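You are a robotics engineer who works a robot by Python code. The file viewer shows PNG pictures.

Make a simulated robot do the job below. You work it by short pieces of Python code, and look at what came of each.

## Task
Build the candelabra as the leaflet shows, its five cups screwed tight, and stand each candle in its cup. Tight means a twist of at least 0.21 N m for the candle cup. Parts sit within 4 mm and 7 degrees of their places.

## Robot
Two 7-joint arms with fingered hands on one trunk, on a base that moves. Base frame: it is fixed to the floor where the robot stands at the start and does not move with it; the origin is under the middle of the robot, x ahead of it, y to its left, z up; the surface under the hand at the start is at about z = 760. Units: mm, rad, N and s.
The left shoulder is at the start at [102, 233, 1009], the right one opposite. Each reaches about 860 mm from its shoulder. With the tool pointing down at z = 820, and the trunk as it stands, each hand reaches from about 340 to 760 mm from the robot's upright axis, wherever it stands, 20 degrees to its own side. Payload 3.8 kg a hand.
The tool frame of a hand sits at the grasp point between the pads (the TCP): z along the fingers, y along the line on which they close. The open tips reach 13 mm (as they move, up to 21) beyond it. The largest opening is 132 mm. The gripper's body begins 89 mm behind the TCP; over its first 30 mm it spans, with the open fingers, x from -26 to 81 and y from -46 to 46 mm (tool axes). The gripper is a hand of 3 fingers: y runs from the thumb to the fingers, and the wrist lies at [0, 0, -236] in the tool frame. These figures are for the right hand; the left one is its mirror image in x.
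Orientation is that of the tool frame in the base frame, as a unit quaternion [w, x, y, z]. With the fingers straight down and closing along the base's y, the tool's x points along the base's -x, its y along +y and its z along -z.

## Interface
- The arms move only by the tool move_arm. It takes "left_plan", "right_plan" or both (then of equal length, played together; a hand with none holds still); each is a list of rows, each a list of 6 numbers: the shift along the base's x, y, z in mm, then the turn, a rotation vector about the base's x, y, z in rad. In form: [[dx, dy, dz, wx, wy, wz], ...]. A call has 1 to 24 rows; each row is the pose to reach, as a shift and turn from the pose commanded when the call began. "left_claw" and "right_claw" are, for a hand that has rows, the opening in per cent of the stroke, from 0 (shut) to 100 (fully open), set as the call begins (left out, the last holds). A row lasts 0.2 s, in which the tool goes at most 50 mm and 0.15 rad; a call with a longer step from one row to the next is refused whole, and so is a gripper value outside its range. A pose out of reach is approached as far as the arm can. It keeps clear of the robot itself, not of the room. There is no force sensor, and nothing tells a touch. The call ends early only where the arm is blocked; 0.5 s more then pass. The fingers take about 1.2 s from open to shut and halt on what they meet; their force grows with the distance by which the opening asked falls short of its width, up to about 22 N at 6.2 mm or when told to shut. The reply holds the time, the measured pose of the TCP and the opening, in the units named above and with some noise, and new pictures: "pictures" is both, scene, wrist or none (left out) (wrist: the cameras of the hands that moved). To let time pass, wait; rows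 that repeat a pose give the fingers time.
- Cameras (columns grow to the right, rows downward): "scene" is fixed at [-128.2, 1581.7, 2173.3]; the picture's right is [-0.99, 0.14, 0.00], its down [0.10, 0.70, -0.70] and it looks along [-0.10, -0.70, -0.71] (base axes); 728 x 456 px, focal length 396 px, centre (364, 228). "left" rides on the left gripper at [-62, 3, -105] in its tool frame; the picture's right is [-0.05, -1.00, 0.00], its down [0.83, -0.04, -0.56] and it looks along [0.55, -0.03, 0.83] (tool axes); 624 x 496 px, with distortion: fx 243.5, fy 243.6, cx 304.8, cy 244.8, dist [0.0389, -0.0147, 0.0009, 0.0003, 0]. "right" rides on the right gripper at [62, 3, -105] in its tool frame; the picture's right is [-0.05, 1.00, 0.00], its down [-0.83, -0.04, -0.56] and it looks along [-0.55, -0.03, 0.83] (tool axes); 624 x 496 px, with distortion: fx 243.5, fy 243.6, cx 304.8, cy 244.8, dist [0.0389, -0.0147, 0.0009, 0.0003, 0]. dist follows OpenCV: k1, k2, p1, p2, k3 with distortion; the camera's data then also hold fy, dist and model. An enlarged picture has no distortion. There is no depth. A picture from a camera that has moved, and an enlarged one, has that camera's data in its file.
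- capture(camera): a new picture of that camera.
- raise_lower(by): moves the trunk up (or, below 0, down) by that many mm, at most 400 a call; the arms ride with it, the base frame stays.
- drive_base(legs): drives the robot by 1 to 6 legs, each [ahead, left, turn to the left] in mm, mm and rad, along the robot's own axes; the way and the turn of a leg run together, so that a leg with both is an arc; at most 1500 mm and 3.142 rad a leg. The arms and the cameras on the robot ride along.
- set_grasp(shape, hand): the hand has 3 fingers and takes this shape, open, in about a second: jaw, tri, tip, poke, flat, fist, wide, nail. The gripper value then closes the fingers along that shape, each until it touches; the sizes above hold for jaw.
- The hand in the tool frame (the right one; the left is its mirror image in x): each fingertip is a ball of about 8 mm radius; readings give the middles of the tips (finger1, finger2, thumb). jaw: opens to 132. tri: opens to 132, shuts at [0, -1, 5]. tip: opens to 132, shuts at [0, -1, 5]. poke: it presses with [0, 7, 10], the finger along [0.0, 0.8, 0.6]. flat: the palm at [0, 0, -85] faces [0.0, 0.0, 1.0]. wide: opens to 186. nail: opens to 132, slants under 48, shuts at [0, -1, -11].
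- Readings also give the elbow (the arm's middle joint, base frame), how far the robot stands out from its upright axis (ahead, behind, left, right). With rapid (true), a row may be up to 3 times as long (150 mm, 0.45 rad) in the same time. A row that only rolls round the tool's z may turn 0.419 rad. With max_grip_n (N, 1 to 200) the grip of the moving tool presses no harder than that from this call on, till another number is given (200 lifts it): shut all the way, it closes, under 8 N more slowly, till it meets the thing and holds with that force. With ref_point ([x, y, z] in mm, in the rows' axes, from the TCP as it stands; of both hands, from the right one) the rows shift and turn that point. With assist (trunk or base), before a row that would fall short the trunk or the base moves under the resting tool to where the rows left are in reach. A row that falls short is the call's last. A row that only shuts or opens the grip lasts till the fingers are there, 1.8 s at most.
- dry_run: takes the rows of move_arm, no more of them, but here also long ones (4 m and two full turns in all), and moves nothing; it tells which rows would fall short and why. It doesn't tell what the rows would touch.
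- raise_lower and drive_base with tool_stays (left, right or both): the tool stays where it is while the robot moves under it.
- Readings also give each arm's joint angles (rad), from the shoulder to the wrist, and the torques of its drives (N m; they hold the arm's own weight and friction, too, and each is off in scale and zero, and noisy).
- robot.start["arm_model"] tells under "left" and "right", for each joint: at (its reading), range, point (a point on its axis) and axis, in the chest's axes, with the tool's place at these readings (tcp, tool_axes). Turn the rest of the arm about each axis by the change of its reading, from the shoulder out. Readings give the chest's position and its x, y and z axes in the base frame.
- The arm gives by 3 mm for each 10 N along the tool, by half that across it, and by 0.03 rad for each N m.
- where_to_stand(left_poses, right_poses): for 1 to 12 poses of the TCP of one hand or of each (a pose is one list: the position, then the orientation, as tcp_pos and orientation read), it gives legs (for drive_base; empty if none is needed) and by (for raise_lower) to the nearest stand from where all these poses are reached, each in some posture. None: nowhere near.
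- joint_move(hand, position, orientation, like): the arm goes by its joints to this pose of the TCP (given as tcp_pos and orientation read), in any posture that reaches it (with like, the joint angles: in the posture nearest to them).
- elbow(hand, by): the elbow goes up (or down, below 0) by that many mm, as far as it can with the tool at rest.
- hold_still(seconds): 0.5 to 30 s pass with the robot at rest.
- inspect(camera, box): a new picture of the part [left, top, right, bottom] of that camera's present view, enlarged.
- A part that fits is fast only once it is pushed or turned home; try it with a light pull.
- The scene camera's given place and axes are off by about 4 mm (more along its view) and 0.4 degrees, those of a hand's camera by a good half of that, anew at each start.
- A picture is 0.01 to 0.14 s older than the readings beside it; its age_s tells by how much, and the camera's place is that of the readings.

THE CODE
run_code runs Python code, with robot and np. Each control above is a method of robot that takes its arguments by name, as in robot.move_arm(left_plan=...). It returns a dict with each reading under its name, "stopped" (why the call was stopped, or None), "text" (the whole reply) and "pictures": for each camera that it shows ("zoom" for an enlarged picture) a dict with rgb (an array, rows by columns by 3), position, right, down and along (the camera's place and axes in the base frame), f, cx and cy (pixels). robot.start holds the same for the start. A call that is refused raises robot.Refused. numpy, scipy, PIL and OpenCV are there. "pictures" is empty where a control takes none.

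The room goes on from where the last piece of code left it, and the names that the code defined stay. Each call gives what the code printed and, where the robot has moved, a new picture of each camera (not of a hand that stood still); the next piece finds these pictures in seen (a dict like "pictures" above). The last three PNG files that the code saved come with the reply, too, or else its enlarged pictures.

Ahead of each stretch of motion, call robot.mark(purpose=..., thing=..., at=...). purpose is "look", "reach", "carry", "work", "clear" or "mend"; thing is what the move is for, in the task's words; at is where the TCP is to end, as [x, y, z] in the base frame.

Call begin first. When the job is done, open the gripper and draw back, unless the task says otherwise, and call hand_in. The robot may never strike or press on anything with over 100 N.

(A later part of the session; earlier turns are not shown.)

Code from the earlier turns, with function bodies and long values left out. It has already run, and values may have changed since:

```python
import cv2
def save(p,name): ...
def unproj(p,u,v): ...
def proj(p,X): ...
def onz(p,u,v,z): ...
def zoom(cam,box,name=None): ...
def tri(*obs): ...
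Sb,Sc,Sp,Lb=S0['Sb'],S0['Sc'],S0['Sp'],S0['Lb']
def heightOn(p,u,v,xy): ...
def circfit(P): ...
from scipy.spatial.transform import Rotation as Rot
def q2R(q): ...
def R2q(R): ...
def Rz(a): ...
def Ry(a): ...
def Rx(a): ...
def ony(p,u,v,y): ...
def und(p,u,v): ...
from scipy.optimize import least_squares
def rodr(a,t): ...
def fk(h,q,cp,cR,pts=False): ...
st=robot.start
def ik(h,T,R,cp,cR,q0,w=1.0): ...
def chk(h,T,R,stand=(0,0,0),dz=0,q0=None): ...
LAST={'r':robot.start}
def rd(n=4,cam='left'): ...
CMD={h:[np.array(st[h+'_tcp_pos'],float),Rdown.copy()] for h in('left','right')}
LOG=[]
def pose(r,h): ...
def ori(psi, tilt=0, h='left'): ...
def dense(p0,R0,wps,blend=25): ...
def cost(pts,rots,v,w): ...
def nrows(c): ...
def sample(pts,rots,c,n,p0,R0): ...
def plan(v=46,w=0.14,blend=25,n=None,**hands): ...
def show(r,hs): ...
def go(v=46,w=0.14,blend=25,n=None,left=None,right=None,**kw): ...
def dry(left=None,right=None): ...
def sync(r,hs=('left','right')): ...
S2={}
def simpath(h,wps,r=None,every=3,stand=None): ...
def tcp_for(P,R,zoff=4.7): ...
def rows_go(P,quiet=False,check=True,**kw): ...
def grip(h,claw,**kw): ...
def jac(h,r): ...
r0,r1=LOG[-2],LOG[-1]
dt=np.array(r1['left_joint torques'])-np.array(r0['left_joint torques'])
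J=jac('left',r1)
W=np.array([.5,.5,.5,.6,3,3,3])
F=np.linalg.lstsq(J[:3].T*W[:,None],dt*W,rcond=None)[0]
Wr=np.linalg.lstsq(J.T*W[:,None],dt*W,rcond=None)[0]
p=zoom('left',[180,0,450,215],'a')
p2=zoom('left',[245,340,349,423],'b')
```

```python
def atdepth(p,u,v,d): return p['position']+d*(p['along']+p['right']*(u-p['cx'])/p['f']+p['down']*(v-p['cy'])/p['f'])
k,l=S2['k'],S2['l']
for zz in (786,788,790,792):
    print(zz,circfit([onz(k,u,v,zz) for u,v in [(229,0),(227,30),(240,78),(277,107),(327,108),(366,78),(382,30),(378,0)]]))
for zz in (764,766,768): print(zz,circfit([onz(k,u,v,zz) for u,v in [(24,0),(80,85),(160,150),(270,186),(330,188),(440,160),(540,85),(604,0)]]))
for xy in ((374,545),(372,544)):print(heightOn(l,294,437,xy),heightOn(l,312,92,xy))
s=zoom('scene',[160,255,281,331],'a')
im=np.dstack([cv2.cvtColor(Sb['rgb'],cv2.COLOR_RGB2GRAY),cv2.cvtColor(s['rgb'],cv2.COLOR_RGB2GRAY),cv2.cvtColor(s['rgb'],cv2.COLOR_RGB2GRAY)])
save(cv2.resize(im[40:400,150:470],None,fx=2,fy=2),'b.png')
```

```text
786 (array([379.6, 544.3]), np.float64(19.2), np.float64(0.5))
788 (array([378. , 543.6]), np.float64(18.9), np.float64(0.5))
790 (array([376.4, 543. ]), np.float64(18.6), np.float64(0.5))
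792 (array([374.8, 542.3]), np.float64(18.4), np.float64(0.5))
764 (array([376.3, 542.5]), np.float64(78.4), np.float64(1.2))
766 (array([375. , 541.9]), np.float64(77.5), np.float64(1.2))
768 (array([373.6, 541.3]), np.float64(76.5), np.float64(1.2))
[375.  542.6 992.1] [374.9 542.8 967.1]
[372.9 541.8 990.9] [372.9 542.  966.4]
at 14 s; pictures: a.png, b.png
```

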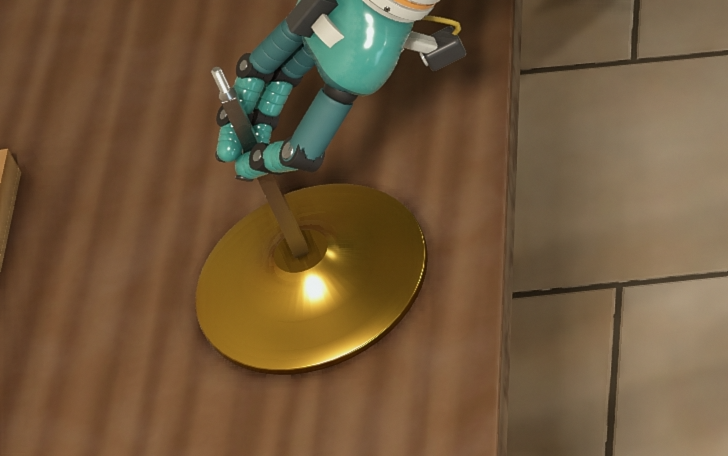

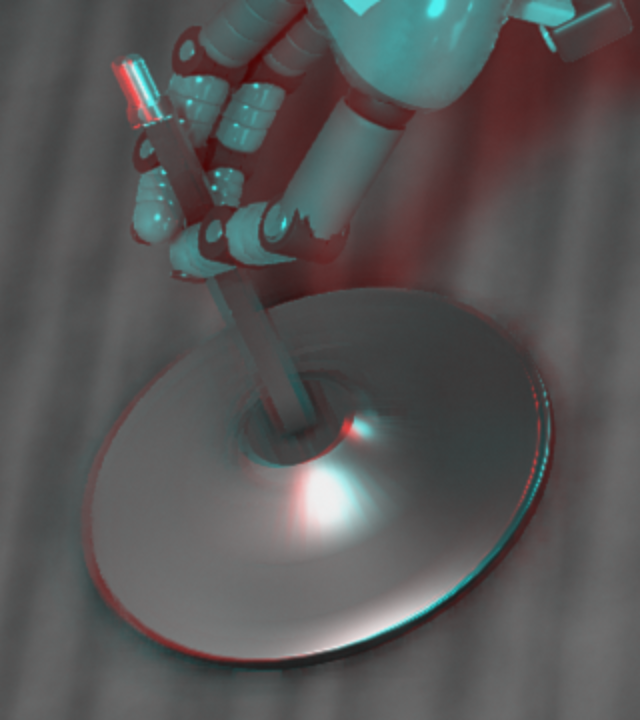

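```python
p0=CMD['left'][0].copy()
r=go(left=[(p0+[3,-4,7],None),(p0+[22,-38,8],ori(196,50))],v=12,blend=5)
k=zoom('left',[180,0,450,215],'a');l=zoom('left',[245,340,349,423],'b')
```

```text
left tcp [399.  509.4 923.6] err [2.8 5.  3.6] rot err [ 0.007 -0.013 -0.005] w 0.0 
  tips [[-12.3, 0.0, 1.7], [12.4, -1.1, 0.8], [0.2, -5.2, 2.1]] 
  q [1.943, 2.48, -1.96, 2.449, -2.519, 0.613, 2.793] tq [1.04, -0.76, 4.58, 1.1, 0.09, -0.85, 0.03]
t 15.3 stopped None chest [34.0, -0.4, 1100.0] base [-0.5, -2.5, 0.004]
at 15 s; pictures: scene, left, a.png, b.png
```

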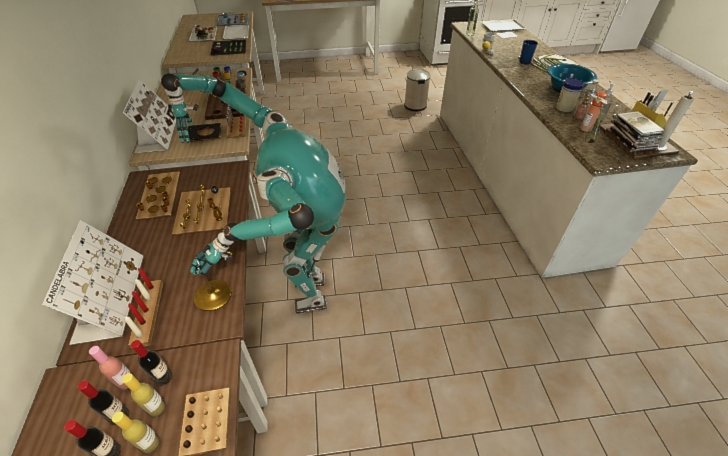

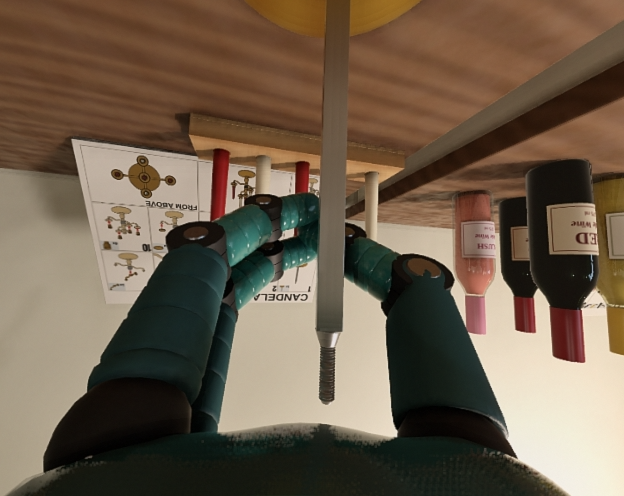

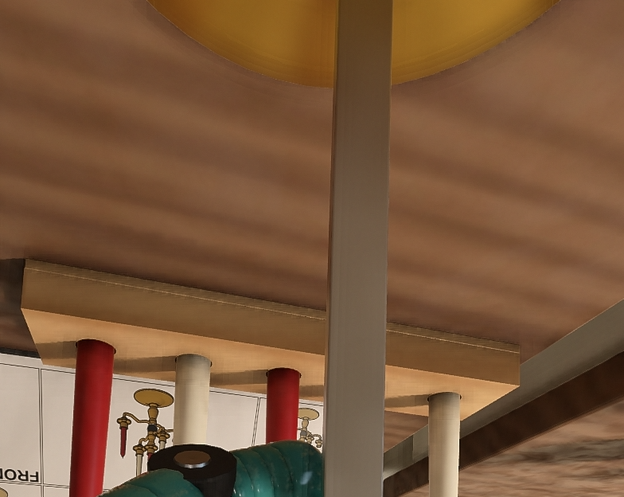

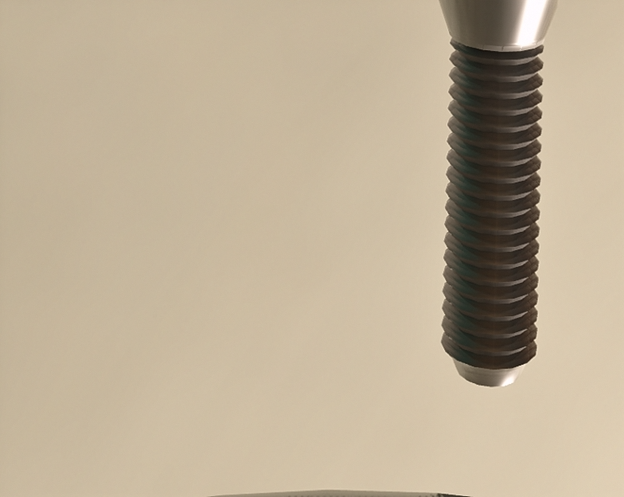

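```python
dt=np.array(r['left_joint torques'])-np.array(r0['left_joint torques']);J=jac('left',r)
print(np.linalg.lstsq(J[:3].T*W[:,None],dt*W,rcond=None)[0].round(1))
X=onz(l,488,378,987.8);print('tip by height',X)
s=zoom('scene',[160,250,281,326],'a')
for zz in (764,766): print(zz,circfit([onz(k,u,v,zz) for u,v in [(147,0),(200,48),(270,78),(333,86),(392,84),(480,55),(560,0)]]))
print(atdepth(l,490,205,6*l['f']/92))
for z,ps in ((850,205),(860,205),(870,200),(860,210)):
    p0=CMD['left'][0]
    print(z,ps);dry(left=[([420,468,z+10],ori(200,50)),([480,360,z],ori(ps,50)),([575,215,z],ori(ps,50))])
```

```text
[-0.9 -5.4  0.4]
tip by height [366.78521619 507.46569214 987.8       ]
764 (array([375.2, 510.8]), np.float64(78.8), np.float64(1.0))
766 (array([374.2, 510.4]), np.float64(77.9), np.float64(1.0))
[377.26901217 511.81582587 982.9158113 ]
850 205
10 rows: left hand would fall short: row 3, 4, 5, 6, 7, 8, 9, 10 (row 3: joint 3, 5, 7 at its end (1 is at the shoulder); short by 28.0 mm and 0.017 rad; another posture of the arm reaches the last pose; with assist the robot looks for a place from which the rows are in reach)
left fingertips at the last pose, as now bent (base frame): [[569.0, 213.0, 841.0], [582.0, 220.0, 860.0], [574.0, 221.0, 850.0]]
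860 205
9 rows: left hand would fall short: row 3, 4, 5, 6, 7, 8, 9 (row 3: joint 3, 4, 7 at its end (1 is at the shoulder); short by 39.0 mm and 0.035 rad; another posture of the arm reaches the last pose; with assist the robot looks for a place from which the rows are in reach)
left fingertips at the last pose, as now bent (base frame): [[569.0, 213.0, 851.0], [582.0, 220.0, 870.0], [574.0, 221.0, 860.0]]
870 200
9 rows: left hand would fall short: row 3, 4, 5, 6, 7, 8, 9 (row 3: joint 3, 4, 7 at its end (1 is at the shoulder); short by 34.0 mm and 0.0 rad; another posture of the arm reaches the last pose; with assist the robot looks for a place from which the rows are in reach)
left fingertips at the last pose, as now bent (base frame): [[569.0, 214.0, 861.0], [583.0, 220.0, 880.0], [575.0, 221.0, 870.0]]
860 210
9 rows: left hand would fall short: row 3, 4, 5, 6, 7, 8, 9 (row 3: joint 3, 4, 7 at its end (1 is at the shoulder); short by 41.0 mm and 0.052 rad; another posture of the arm reaches the last pose; with assist the robot looks for a place from which the rows are in reach)
left fingertips at the last pose, as now bent (base frame): [[570.0, 213.0, 851.0], [582.0, 221.0, 870.0], [574.0, 221.0, 860.0]]
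at 15 s; pictures: scene, a.png
```

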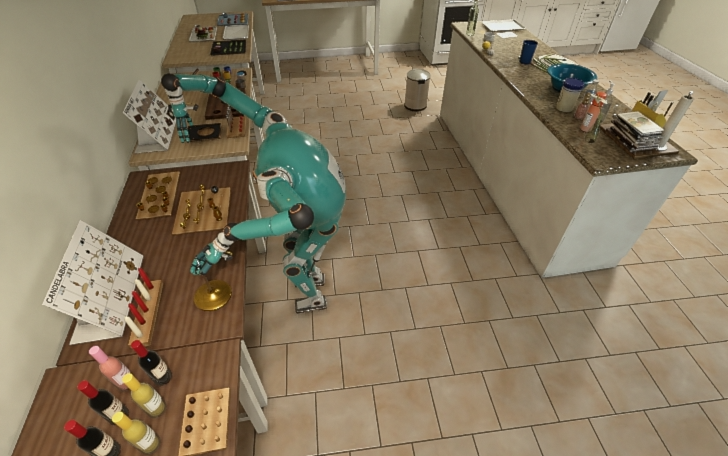

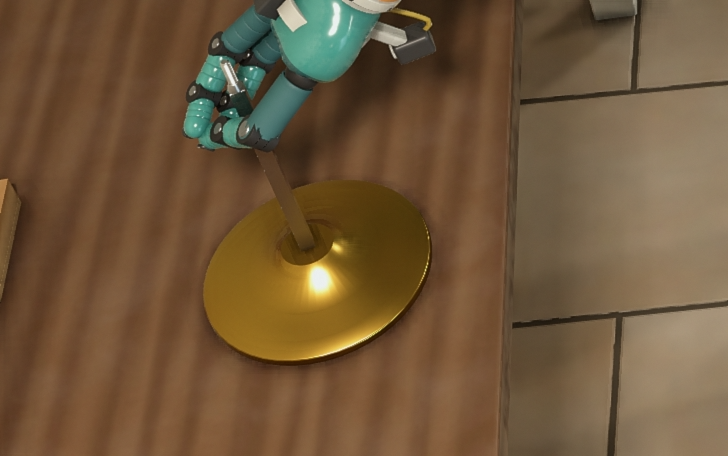

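```python
def camR(p): return np.array([p['right'],p['down'],p['along']]).T
def intool(p,r,h):
    T,R=pose(r,h);return R.T@(p['position']-T),R.T@camR(p)
for nm,p,rr in [('start',st['pictures']['left'],st),('a',S2['a'],LOG[0]),('g',S2['g'],LOG[1]),('h',S2['h'],LOG[2]),('i',S2['i'],LOG[3]),('j',S2['j'],LOG[4]),('k',k,LOG[5])]:
    t,Rc=intool(p,rr,'left');print(nm,t.round(1),Rc[:,2].round(4),Rc[:,0].round(4))
t,Rc=intool(st['pictures']['right'],st,'right');print(t.round(1),Rc[:,2].round(4),Rc[:,0].round(4))
def teal(rgb):
    f=rgb.astype(float)+4
    return (f[...,1]-f[...,0])/(f[...,1]+f[...,0])
out=np.hstack([np.clip(teal(p['rgb'])*300+128,0,255).astype(np.uint8) for p in (S2['a'],S2['h'])])
save(out,'a.png')
save(np.hstack([np.clip(teal(st['pictures'][h]['rgb'])*300+128,0,255).astype(np.uint8) for h in ('left','right')]),'b.png')
```

```text
start [ -63.8    3.7 -104.1] [ 0.5544 -0.0286  0.8318] [-0.0493 -0.9988 -0.0014]
a [ -62.     1.2 -105.2] [ 0.5555 -0.0286  0.831 ] [-5.100e-02 -9.987e-01 -5.000e-04]
g [ -62.5    2.9 -105.2] [ 0.555  -0.03    0.8313] [-0.0521 -0.9986 -0.0011]
h [ -62.3    3.7 -104.2] [ 0.5541 -0.0308  0.832 ] [-0.0537 -0.9986 -0.0012]
i [ -61.2    4.3 -103.4] [ 0.5509 -0.0306  0.834 ] [-0.0525 -0.9986 -0.0019]
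j [ -62.9    4.7 -105.2] [ 0.5547 -0.0268  0.8315] [-0.052  -0.9986  0.0026]
k [ -61.6    5.  -104.8] [ 0.5568 -0.0281  0.8301] [-5.020e-02 -9.987e-01 -2.000e-04]
[  61.9    2.7 -105.7] [-0.5547 -0.0264  0.8315] [-4.870e-02  9.989e-01 -8.000e-04]
at 15 s; pictures: a.png, b.png
```

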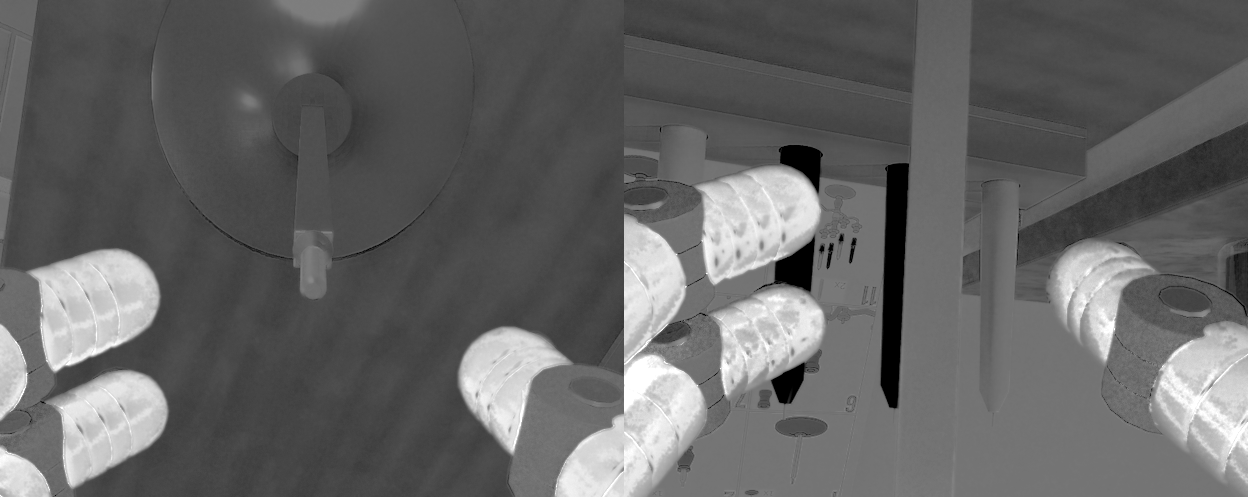

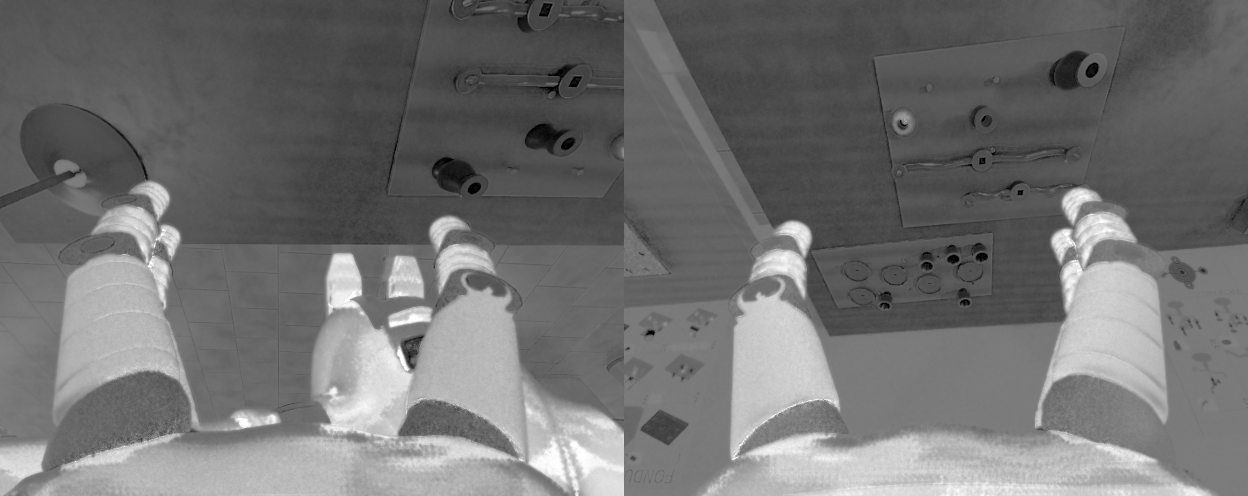

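```python
for kk in 'hij':print(S2[kk]['position'],S2[kk]['along'],S2[kk]['right'])
from scipy.ndimage import map_coordinates,gaussian_filter
def nomMount(h):
    s=1 if h=='left' else -1
    al=np.array([s*0.5545,-0.0287,0.8317]);ri=np.array([-0.0513,-s*0.9987,0.0])
    al/=np.linalg.norm(al);ri-=al*(ri@al);ri/=np.linalg.norm(ri)
    return np.array([-s*62.,3.2,-105.]),np.array([ri,np.cross(al,ri),al]).T
def rays(p,uv):
    uv=np.asarray(uv,float).reshape(-1,2)
    if 'dist' in p:
        K=np.array([[p['f'],0,p['cx']],[0,p['fy'],p['cy']],[0,0,1]])
        xy=cv2.undistortPoints(uv[:,None],K,np.array(p['dist']))[:,0]
    else: xy=(uv-[p['cx'],p['cy']])/p['f']
    d=np.c_[xy,np.ones(len(xy))];return d/np.linalg.norm(d,axis=1)[:,None]
def pix(p,Xc):
    Xc=np.asarray(Xc,float).reshape(-1,3)
    if 'dist' in p:
        K=np.array([[p['f'],0,p['cx']],[0,p['fy'],p['cy']],[0,0,1]])
        return cv2.projectPoints(Xc,np.zeros(3),np.zeros(3),K,np.array(p['dist']))[0][:,0]
    return Xc[:,:2]/Xc[:,2:]*p['f']+[p['cx'],p['cy']]
def tipedge(p,h,tip,angs):
    t,Rc=nomMount(h);c=Rc.T@(np.array(tip)-t);uv=pix(p,c)[0];rad=8*p['f']/c[2]
    T=gaussian_filter(teal(p['rgb']),0.6);out=[]
    for a in np.radians(angs):
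        s=np.arange(0.5*rad,1.8*rad,0.1);U=uv[0]+s*np.cos(a);V=uv[1]+s*np.sin(a)
        v=map_coordinates(T,[V,U],order=1);i=np.where(v<0.06)[0]
        if len(i) and i[0]>0: out.append((U[i[0]],V[i[0]]))
    return np.array(out)
TD={'left':[],'right':[]}
def addtips(p,h,tips,angs):
    for tip,an in zip(tips,angs):
        if an is None: continue
        e=tipedge(p,h,tip,np.arange(an[0],an[1],6));TD[h].append((rays(p,e),np.array(tip),p['f']))
addtips(S2['a'],'left',LOG[0]['left_fingertips'],[(-100,55),(-80,55),(130,275)])
addtips(S2['h'],'left',LOG[2]['left_fingertips'],[(-100,55),(-70,55),(130,265)])
addtips(st['pictures']['left'],'left',st['left_fingertips'],[(-130,20),(-80,20),(175,310)])
addtips(st['pictures']['right'],'right',st['right_fingertips'],[(160,300),(170,260),(-120,20)])
def fitmount(h,rfix=None):
    t0,R0=nomMount(h)
    def f(x):
        R=R0@Rot.from_rotvec(x[3:6]).as_matrix();t=t0+x[:3];res=[]
        for d,tip,ff in TD[h]:
            c=R.T@(tip-t);res.append((np.linalg.norm(np.cross(d,c),axis=1)-(rfix or x[6]))/0.3/np.sqrt(len(d)/3))
        return np.r_[np.concatenate(res),x[:3]/3,x[3:6]/0.004,(x[6]-8)/0.5]
    s=least_squares(f,[0,0,0,0,0,0,8.]);cov=np.linalg.inv(s.jac.T@s.jac)
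    print(h,s.x.round(4),np.sqrt(np.diag(cov)).round(4));i=0
    for d,_,_ in TD[h]: print('  ',len(d),(s.fun[i:i+len(d)]*0.3*np.sqrt(len(d)/3))[::4].round(2));i+=len(d)
    return s.x
xl=fitmount('left');xr=fitmount('right',xl[6])
```

```text
[264.6 494.6 917.3] [ 0.9117  0.3971 -0.1059] [-0.403   0.9143 -0.0409]
[266.9 495.9 918. ] [ 0.911   0.3974 -0.1102] [-0.4037  0.9139 -0.0421]
[265.  496.3 929.2] [ 0.9102  0.3981 -0.1135] [-0.4048  0.9134 -0.0427]
left [-4.5330e-01  1.1950e-01 -1.5730e+00 -1.1000e-03  5.2000e-03  6.1000e-03
  7.8943e+00] [0.4482 0.4567 0.4245 0.0038 0.0032 0.0016 0.09  ]
   26 [-0.95 -0.72 -0.54 -0.27 -0.1  -0.01  0.15]
   23 [ 0.2   0.4   0.3   0.15 -0.13 -0.43]
   25 [1.1  0.57 0.36 0.3  0.27 0.36 0.39]
   26 [-1.26 -0.74 -0.08  0.37  0.73  0.52  0.21]
   21 [-0.15  0.24  0.79  0.52  0.21 -0.15]
   23 [ 0.29 -1.97 -0.22 -0.12  0.16 -0.42]
   25 [-0.6  -0.11  0.34  0.37  0.25  0.1  -0.38]
   17 [ 0.23 -0.03 -0.23 -0.89 -1.39]
   23 [0.09 0.19 0.1  0.15 0.23 0.14]
right [ 4.7302e+00 -1.7151e+00 -4.8272e+00 -1.4000e-03  2.7000e-03 -7.8000e-03
  8.0000e+00] [0.4808 0.6848 0.4236 0.0039 0.0038 0.0018 0.5   ]
   24 [-0.36 -0.14 -0.24 -0.37 -0.55 -0.64]
   15 [-0.44  0.05  0.27  0.54]
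   24 [ 0.38  0.25  0.26  0.08 -0.07  0.01]
at 15 s; pictures: none, as the robot has not moved
```

```python
MNT={'left':xl[:6].copy(),'right':xr[:6].copy()}
def fix(p,h,r=None,T=None):
    """picture with corrected camera pose; also keeps the tool pose and the camera in the tool frame"""
    t0,R0=nomMount(h);x=MNT[h]
    Rt=camR(p)@R0.T;U,_,V=np.linalg.svd(Rt);Rt=U@V;Tt=p['position']-Rt@t0
    if T is not None: Tt,Rt=T
    elif r is not None:
        T2,R2=pose(r,h);Tt=(Tt+T2)/2;U,_,V=np.linalg.svd(Rt+R2);Rt=U@V
    tc=t0+x[:3];Rc=R0@Rot.from_rotvec(x[3:6]).as_matrix();Rw=Rt@Rc
    q=dict(p);q.update(position=Tt+Rt@tc,right=Rw[:,0],down=Rw[:,1],along=Rw[:,2],T=Tt,Rt=Rt,raw=p,h=h)
    return q
def zm(h,box,name=None):
    p=zoom(h,box,name);return fix(p,h,LAST['r'])
def around(h,X,half=52,name=None,asp=0.795):
    f=fix(robot.capture(camera=h)['pictures'][h],h,LAST['r'])
    u,v=pix(f,camR(f).T@(np.array(X,float)-f['position']))[0]
    u=np.clip(u,half,624-half);v=np.clip(v,half*asp,496-half*asp)
    return zm(h,[u-half,v-half*asp,u+half,v+half*asp],name)
a=around('left',[375,511,968],52,'a')
b=zm('left',[225,0,435,167],'b')
print(a['T'],a['position'],a['f'],b['f'])
```

```text
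[399.46694209 508.58206899 923.88732222] [282.84872147 472.26930621 942.61730525] 1467.6 730.8
at 15 s; pictures: a.png, b.png
```

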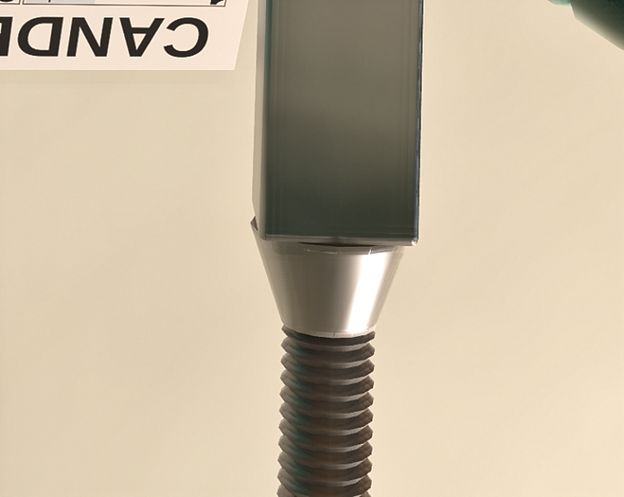

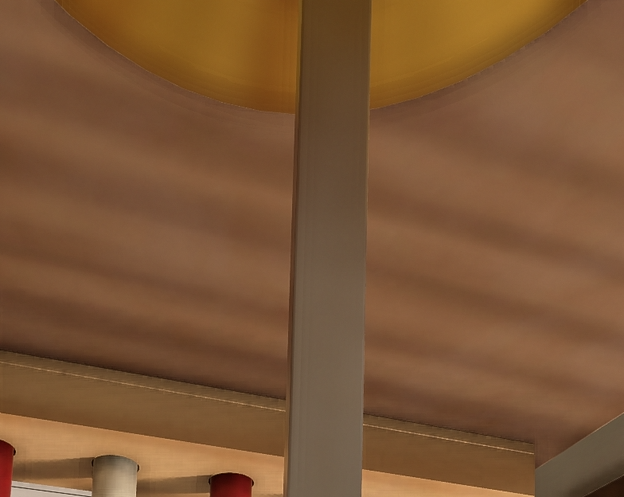

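```python
gray=cv2.cvtColor(a['rgb'],cv2.COLOR_RGB2GRAY).astype(float)
edge=[np.argmax(gray[v,270:330]<130)+270+0 for v in range(340,495)]
e=np.array(edge,float);e-=np.polyval(np.polyfit(np.arange(len(e)),e,1),np.arange(len(e)))
fr=np.linspace(1/20,1/10,500);amp=[abs((e*np.exp(2j*np.pi*f*np.arange(len(e)))).sum()) for f in fr];per=1/fr[np.argmax(amp)];print(per)
for d in (94,96,98):
    X=atdepth(a,326.5,415,d);print(d,X.round(1),np.linalg.norm(proj(a,X+[0,0,.5])-proj(a,X-[0,0,.5])).round(2), heightOn(a,334,238,X[:2]))
for zz in (764,766): print(zz,circfit([onz(b,u,v,zz) for u,v in [(58,0),(120,55),(200,95),(294,113),(372,109),(480,73),(590,0)]]))
d=unproj(a,340,240);print(np.degrees(np.arctan2(d[1],d[0])),np.degrees(np.arctan2(10,156)))
for tl,z,ps,pe in ((38,850,200,150),(38,860,200,160),(35,850,200,150),(42,860,200,150)):
    Rg=ori(ps,tl);G=tcp_for([375,510.5,z],Rg);Re=ori(pe,tl)
    print(tl,z);dry(left=[(G,Rg),(tcp_for([560,220,z],Re),Re)])
```

```text
16.414473684210527
94 [372.9 511.5 977.8] 16.23 [372.8 511.7 966.7]
96 [374.8 512.3 978.5] 15.89 [374.7 512.5 967.2]
98 [376.7 513.2 979.3] 15.57 [376.6 513.4 967.7]
764 (array([373.2, 514. ]), np.float64(78.5), np.float64(0.5))
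766 (array([372.2, 513.5]), np.float64(77.6), np.float64(0.5))
23.904983082862785 3.667788055531429
38 850
10 rows: every row is in reach
left fingertips at the last pose, as now bent (base frame): [[550.0, 227.0, 846.0], [567.0, 218.0, 862.0], [561.0, 226.0, 854.0]]
38 860
10 rows: every row is in reach
left fingertips at the last pose, as now bent (base frame): [[550.0, 225.0, 856.0], [567.0, 219.0, 872.0], [560.0, 226.0, 864.0]]
35 850
11 rows: every row is in reach
left fingertips at the last pose, as now bent (base frame): [[550.0, 227.0, 847.0], [567.0, 218.0, 861.0], [561.0, 226.0, 854.0]]
42 860
10 rows: every row is in reach
left fingertips at the last pose, as now bent (base frame): [[551.0, 226.0, 855.0], [566.0, 219.0, 872.0], [561.0, 226.0, 863.0]]
at 15 s; pictures: scene
```

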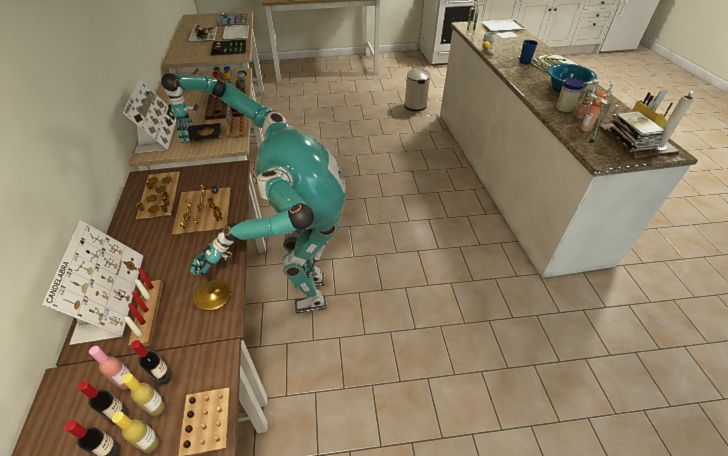

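```python
Rg=ori(200,38);G=tcp_for([372.3,512,850],Rg)
robot.mark(purpose='mend',thing='foot with the rod',at=G.tolist())
# the measured hand stands about 3 mm off its command because of the contact; that goes when the fingers open
r=grip('left',26)
r=go(left=[(G,Rg)],v=25,w=0.08)
a=zm('left',[200,130,410,300],'a');b=zm('left',[200,0,410,167],'b')
print(a['T'],proj(a,[372.3,512,850]))
```

```text
left tcp [396.6 505.  921.3] err [0.4 0.6 1.3] rot err [ 0.002 -0.007 -0.002] w 33.9 
  tips [[-12.1, 25.6, 4.5], [13.2, 24.1, 4.0], [-1.0, -26.6, 3.9]] 
  q [1.946, 2.478, -1.967, 2.457, -2.522, 0.621, 2.801] tq [0.78, 0.0, 5.14, -0.86, -0.35, -0.12, -0.01]
t 16.3 stopped None chest [33.8, -0.9, 1100.0] base [-0.5, -2.5, 0.004]
left tcp [370.2 513.2 856.8] err [0.6 2.2 3.1] rot err [ 0.002 -0.005  0.   ] w 34.2 
  tips [[-12.1, 25.6, 4.5], [13.2, 24.1, 4.0], [-1.0, -26.6, 3.9]] 
  q [1.878, 2.374, -2.039, 2.396, -2.428, 0.667, 2.813] tq [1.26, 1.46, 5.8, -1.04, -0.32, -0.19, -0.1]
t 17.5 stopped None chest [33.9, -0.9, 1100.0] base [-0.5, -2.5, 0.004]
[369.72043598 513.01582495 855.57816576] [297.87000921 267.14268945]
at 18 s; pictures: scene, left, a.png, b.png
```

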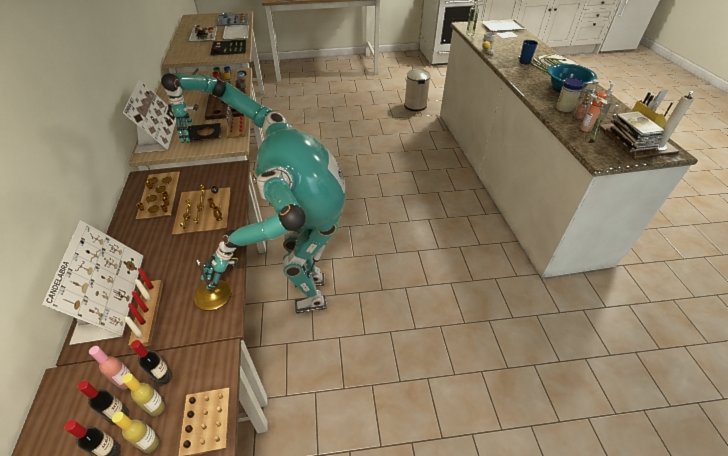

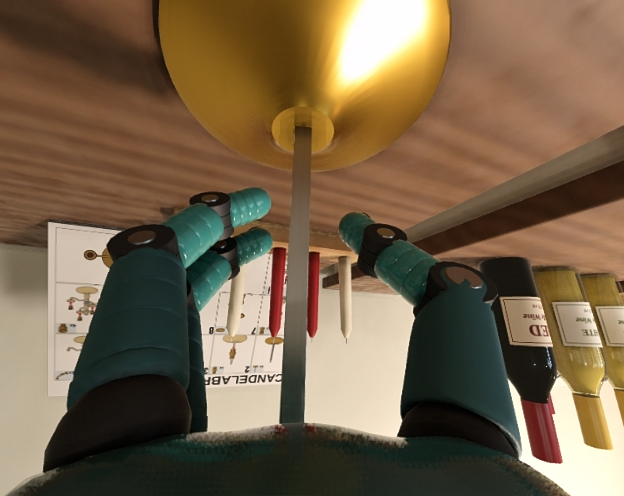

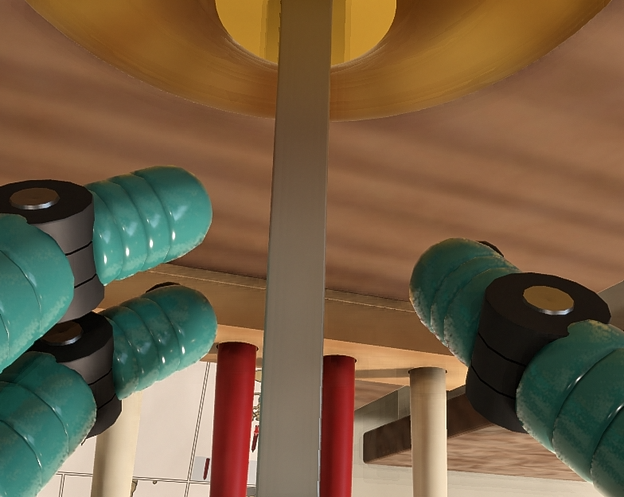

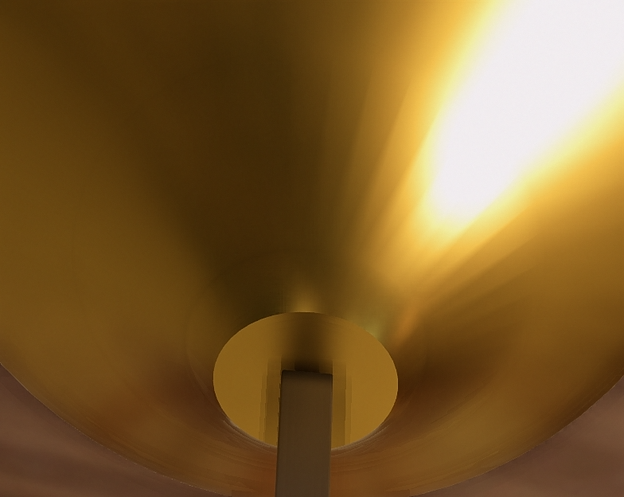

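```python
r=go(left=[(CMD['left'][0]-2.5*a['right']*[1,1,0],None)],left_claw=0,n=6)
a=zm('left',[200,130,410,300],'a')
```

```text
left tcp [371.8 512.6 855.5] err [1.3 3.9 1.8] rot err [ 0.003 -0.003  0.001] w 3.9 
  tips [[-12.1, 10.6, 4.7], [12.1, 5.3, 4.5], [0.0, -9.4, 3.2]] 
  q [1.883, 2.365, -2.04, 2.398, -2.433, 0.677, 2.826] tq [1.49, 0.11, 5.82, 0.48, -0.11, -0.63, -0.11]
t 20.1 stopped None chest [34.0, -0.5, 1100.0] base [-0.5, -2.5, 0.004]
at 20 s; pictures: scene, left, a.png
```

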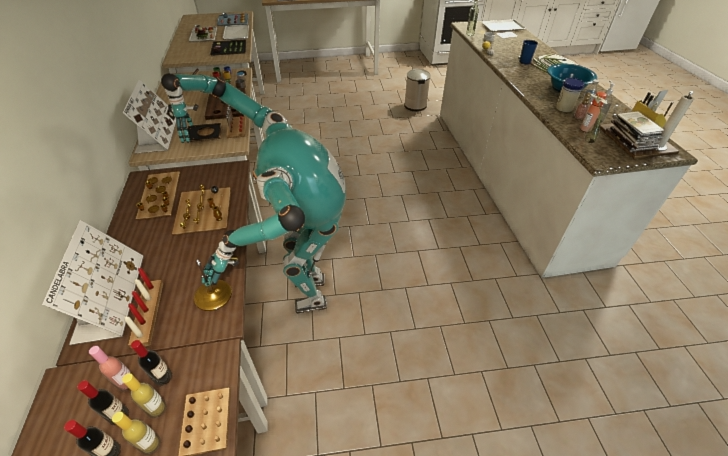

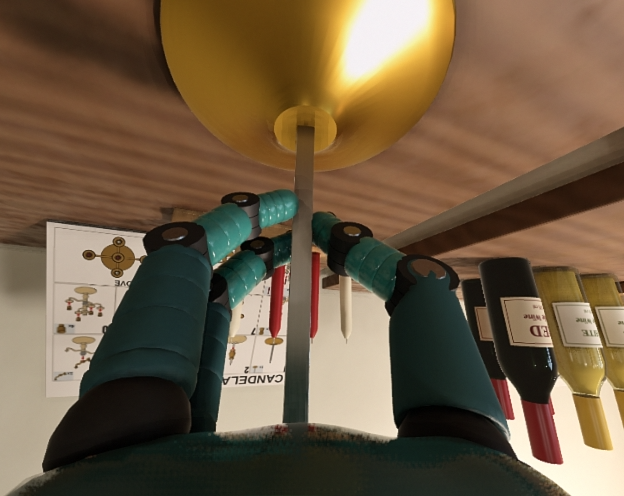

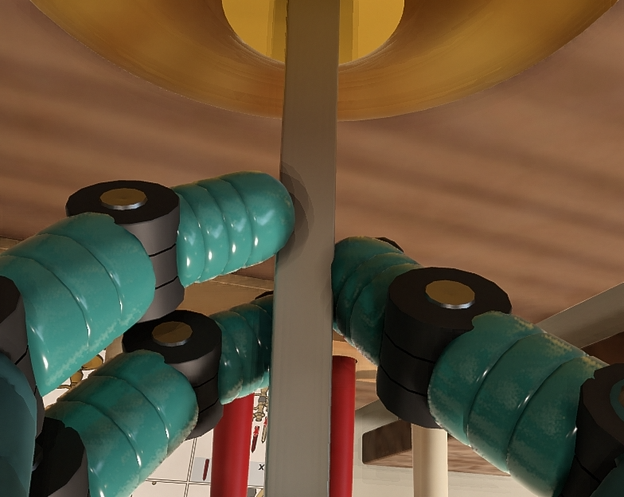

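```python
off=CMD['left'][0]-tcp_for([372.3,512,850],ori(200,38))
Re=ori(150,38);Rm=ori(182,38)
robot.mark(purpose='carry',thing='foot with the rod',at=tcp_for([560,220,850],Re).tolist())
r=go(left=[(tcp_for([440,407,850],Rm)+off,Rm)],v=24)
a=zm('left',[200,130,410,300],'a')
```

```text
left tcp [435.6 408.  854.6] err [-2.5  3.4  0.9] rot err [-0.002  0.001  0.007] w 3.9 
  tips [[-11.9, 9.4, 4.0], [12.2, 1.6, 3.5], [-0.4, -10.0, 3.5]] 
  q [1.918, 2.084, -1.984, 2.409, -2.423, 0.686, 2.803] tq [7.63, -0.56, 6.73, 0.28, -0.61, -1.32, -0.16]
t 22.1 stopped None chest [33.5, -0.4, 1100.0] base [-0.5, -2.5, 0.004]
at 22 s; pictures: scene, left, a.png
```

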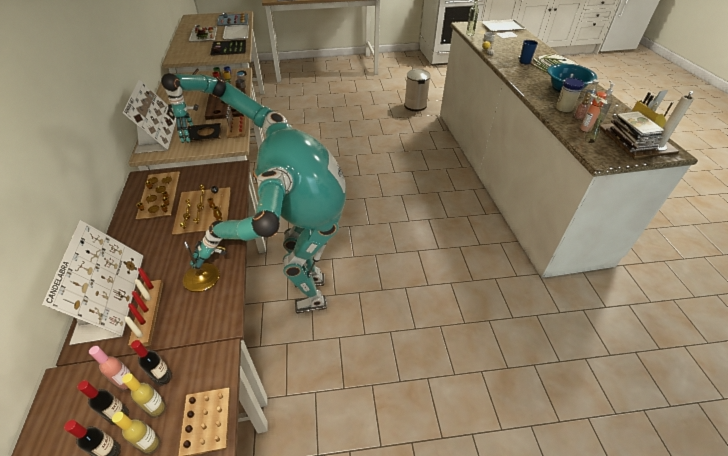

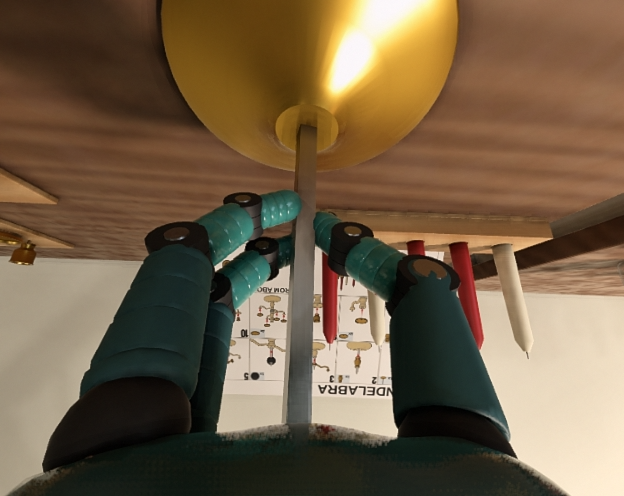

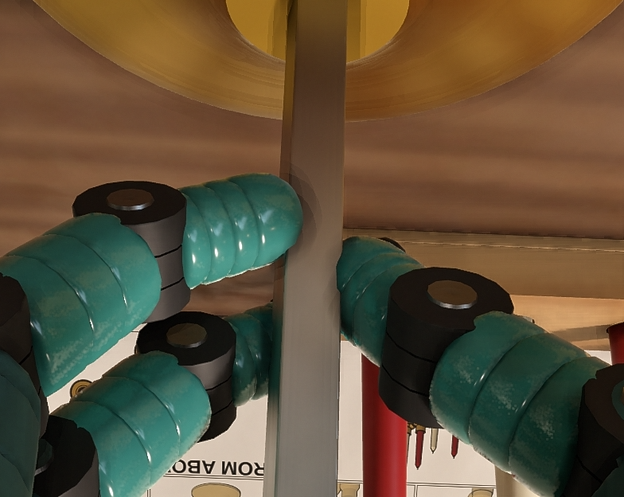

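```python
S2['cand1']=zm('left',[300,200,560,400])
Re=ori(162,38)
r=go(left=[(tcp_for([562,220,850],Re)+off,Re)],v=24)
a=zm('left',[200,130,410,300],'a');b=zm('left',[150,0,470,255],'b')
```

```text
left tcp [557.7 223.9 853.6] err [-2.5  5.3 -0.1] rot err [0.004 0.005 0.009] w 4.1 
  tips [[-11.9, 9.4, 4.0], [11.7, 1.2, 2.9], [0.0, -9.8, 3.7]] 
  q [2.035, 1.445, -1.899, 2.147, -2.286, 0.717, 2.817] tq [14.52, 0.32, 8.15, -1.15, -0.98, -1.26, 0.01]
t 24.6 stopped None chest [34.4, 1.5, 1100.3] base [-0.5, -2.5, 0.004]
at 25 s; pictures: scene, left, a.png, b.png
```

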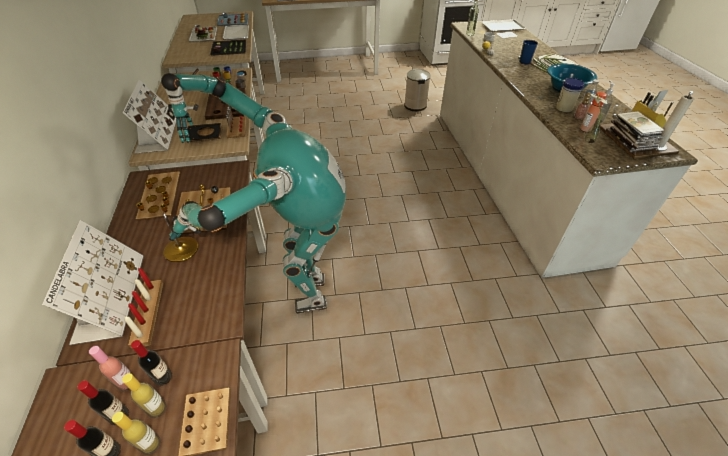

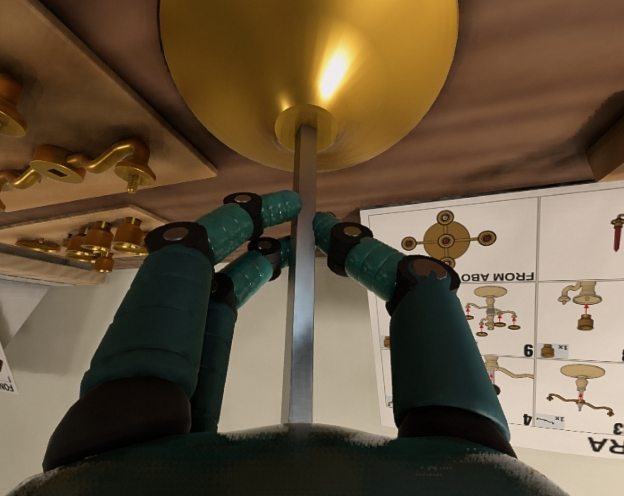

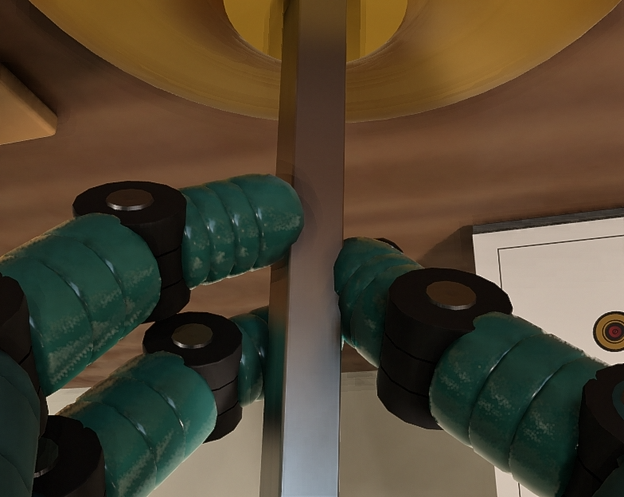

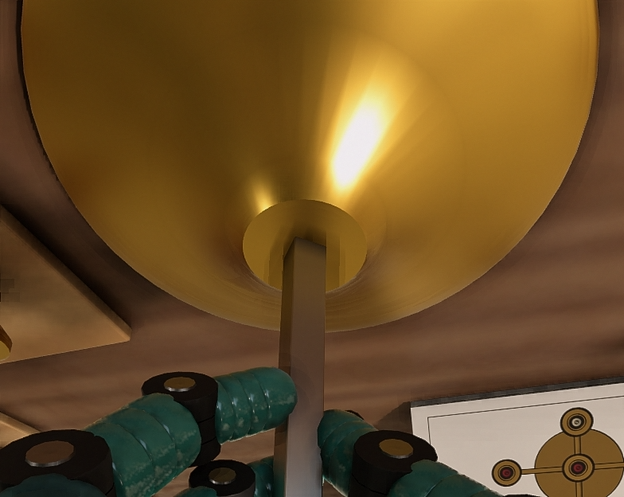

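```python
S3={}
S3['arm']=zm('left',[0,100,170,235],'a')
S3['cups']=zm('left',[10,190,160,310],'b')
p=zm('left',[360,170,624,380]);save(np.rot90(p['rgb'],2).copy(),'c.png')
S3['rod']=a;S3['foot']=b
```

```text
at 25 s; pictures: a.png, b.png, c.png
```

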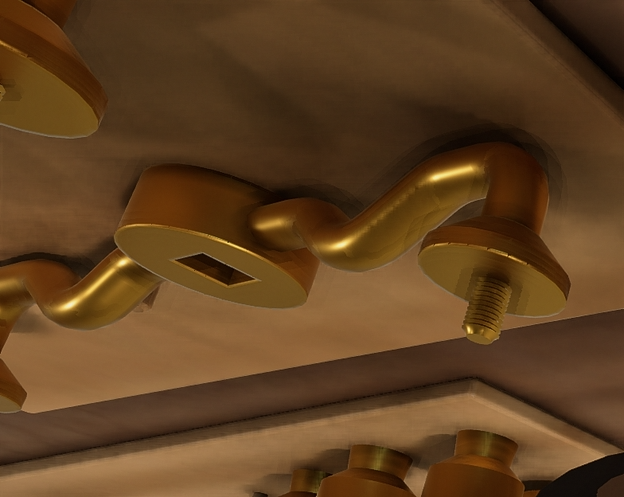

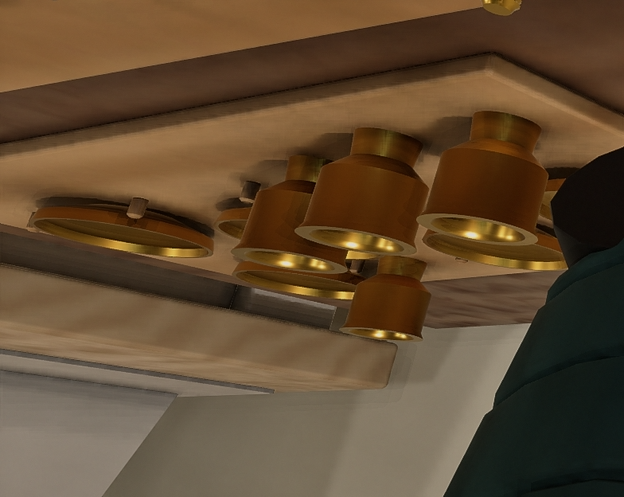

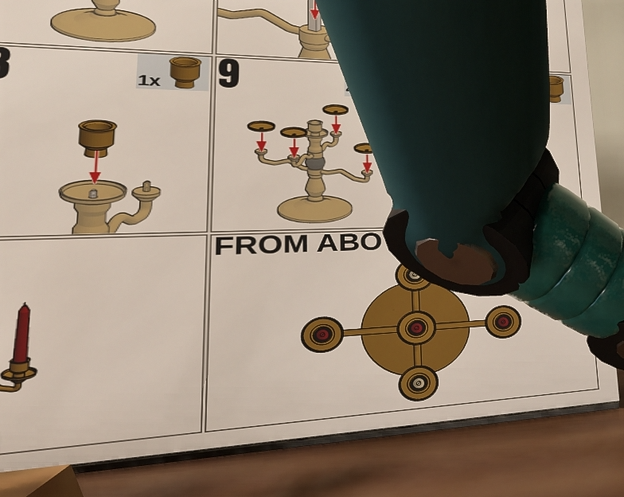

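```python
robot.mark(purpose='clear',thing='foot with the rod',at=[520,235,870])
r=grip('left',40)
Rv_=ori(150,30)
robot.mark(purpose='reach',thing='vase',at=[400,43,801])
wl=[([522,233,868],ori(160,37)),([450,150,900],ori(154,32)),([372,60,868],Rv_)]
wr=[([466,-150,1150],ori(68,0,'right'))]
dry(left=wl+[([400,43,800],None)],right=wr)
r=go(left=wl,right=wr,left_claw=55)
a=around('left',[403,41.5,805],80,'a');S3['vase']=a
b=around('right',[560,222,900],110,'b');S3['rodR']=b
```

```text
left tcp [560.2 221.7 855. ] err [-0.   3.1  1.3] rot err [ 0.003 -0.003  0.003] w 52.2 
  tips [[-11.3, 33.8, 5.2], [12.1, 32.6, 4.9], [0.0, -34.8, 4.2]] 
  q [2.033, 1.44, -1.894, 2.149, -2.299, 0.717, 2.826] tq [13.32, 2.77, 5.92, -1.66, -0.36, -0.13, -0.06]
t 25.9 stopped None chest [34.6, 1.1, 1100.3] base [-0.5, -2.5, 0.004]
10 rows: left hand would fall short: row 6, 7, 8 (row 6: joint 4, 6 at its end (1 is at the shoulder); short by 9.0 mm and 0.0 rad; another posture of the arm reaches the last pose; with assist the robot looks for a place from which the rows are in reach)
left fingertips at the last pose, as now bent (base frame): [[376.0, 19.0, 791.0], [395.0, 9.0, 803.0], [419.0, 73.0, 798.0]]
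right fingertips at the last pose, as now bent (base frame): [[392.0, -133.0, 1146.0], [401.0, -111.0, 1147.0], [535.0, -178.0, 1147.0]]
Traceback (most recent call last):
  File "code38", line 9, in <module>
    r=go(left=wl,right=wr,left_claw=55)
  File "code13", line 73, in go
    return rows_go(plan(v,w,blend,n,left=left,right=right),**kw)
  File "code22", line 15, in rows_go
    if 'fall short' in d['text']: raise RuntimeError('not moved (chunk %d): '%k0+d['text'])
                                  ^^^^^^^^^^^^^^^^^^^^^^^^^^^^^^^^^^^^^^^^^^^^^^^^^^^^^^^^^
RuntimeError: not moved (chunk 0): left hand would fall short: row 8, 9, 10 (row 8: joint 4, 6 at its end (1 is at the shoulder); short by 27.0 mm and 0.017 rad; the last pose is in reach with the trunk moved by 50.0 mm; with assist the robot looks for a place from which the rows are in reach)
left fingertips at the last pose, as now bent (base frame): [[348.0, 36.0, 859.0], [367.0, 26.0, 871.0], [391.0, 90.0, 866.0]]
right fingertips at the last pose, as now bent (base frame): [[392.0, -133.0, 1146.0], [401.0, -111.0, 1147.0], [535.0, -178.0, 1147.0]]
at 26 s; pictures: scene, left
```

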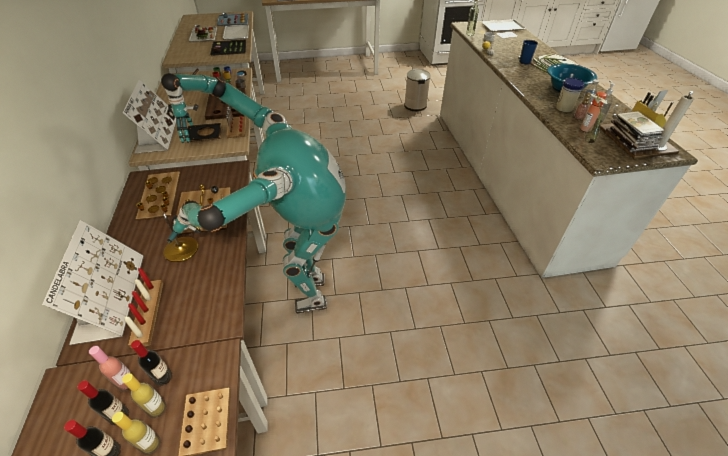

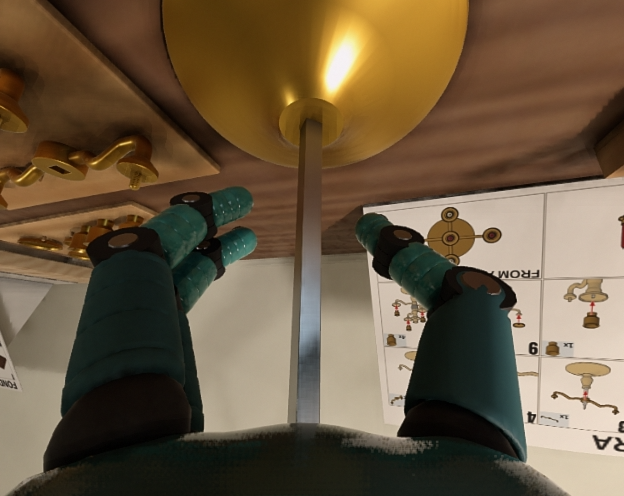

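```python
def dry(left=None,right=None):
    P=plan(left=left,right=right);N=len(next(iter(P.values())))
    idx=np.unique(np.linspace(0,N-1,min(N,24)).round().astype(int))
    r=robot.dry_run(**{h+'_plan':[P[h][i] for i in idx] for h in P});print(N,'rows:',[l[:170] for l in r['text'].split('\n') if 'fingertips' not in l])
for ps,tl in ((110,28),(120,26),(100,28),(90,28)):
    Rv_=ori(ps,tl);G=tcp_for([403,41.5,797],Rv_)
    wl=[([522,233,868],ori(158,36)),([455,150,890],ori((158+ps)/2,31)),(G-Rv_[:,2]*65,Rv_),(G,None),(G+[10,10,40],None),([520,170,1035],ori(140,tl)),([560,222,1030],ori(150,tl)),([560,222,820],None)]
    print(ps,tl);dry(left=wl)
```

```text
110 28
21 rows: ['every row is in reach']
120 26
20 rows: ['every row is in reach']
100 28
22 rows: ['every row is in reach']
90 28
24 rows: ['every row is in reach']
at 26 s; pictures: scene
```

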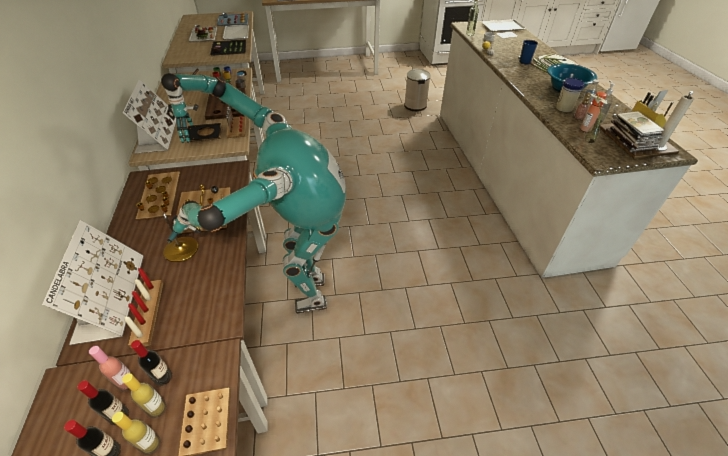

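```python
Rv_=ori(112,28);G=tcp_for([403,41.5,797],Rv_)
robot.mark(purpose='reach',thing='vase',at=G.tolist())
wl=[([520,234,868],ori(158,36)),([450,150,890],ori(135,31)),(G-Rv_[:,2]*65,Rv_)]
r=go(left=wl,right=wr,left_claw=55)
a=around('left',[403,41.5,805],80,'a');S3['vase']=a
b=around('right',[560,222,900],110,'b');S3['rodR']=b
```

```text
left tcp [391.6  73.  858.8] err [0.9 1.2 0.3] rot err [-0.     0.001 -0.002] w 71.8 
  tips [[-11.9, 44.3, 5.0], [11.4, 43.7, 5.3], [-0.4, -44.9, 3.6]] 
  q [2.196, 1.26, -1.937, 2.4, -1.878, 0.632, 2.103] tq [12.71, 1.38, 5.06, -1.05, -0.2, -0.32, 0.01]
right tcp [ 466.  -150.  1151.4] err [0.  0.  1.4] rot err [ 0.003  0.002 -0.003] w 131.9 
  tips [[12.3, 74.1, 4.8], [-12.2, 74.5, 5.2], [-0.2, -74.9, 4.0]] 
  q [2.449, 1.126, -1.351, 1.578, 2.105, -1.88, -1.674] tq [12.99, 1.83, 5.2, -2.06, 0.08, 0.05, -0.08]
t 28.4 stopped None chest [33.7, 0.3, 1100.7] base [-0.5, -2.5, 0.004]
at 28 s; pictures: scene, right, left, a.png, b.png
```

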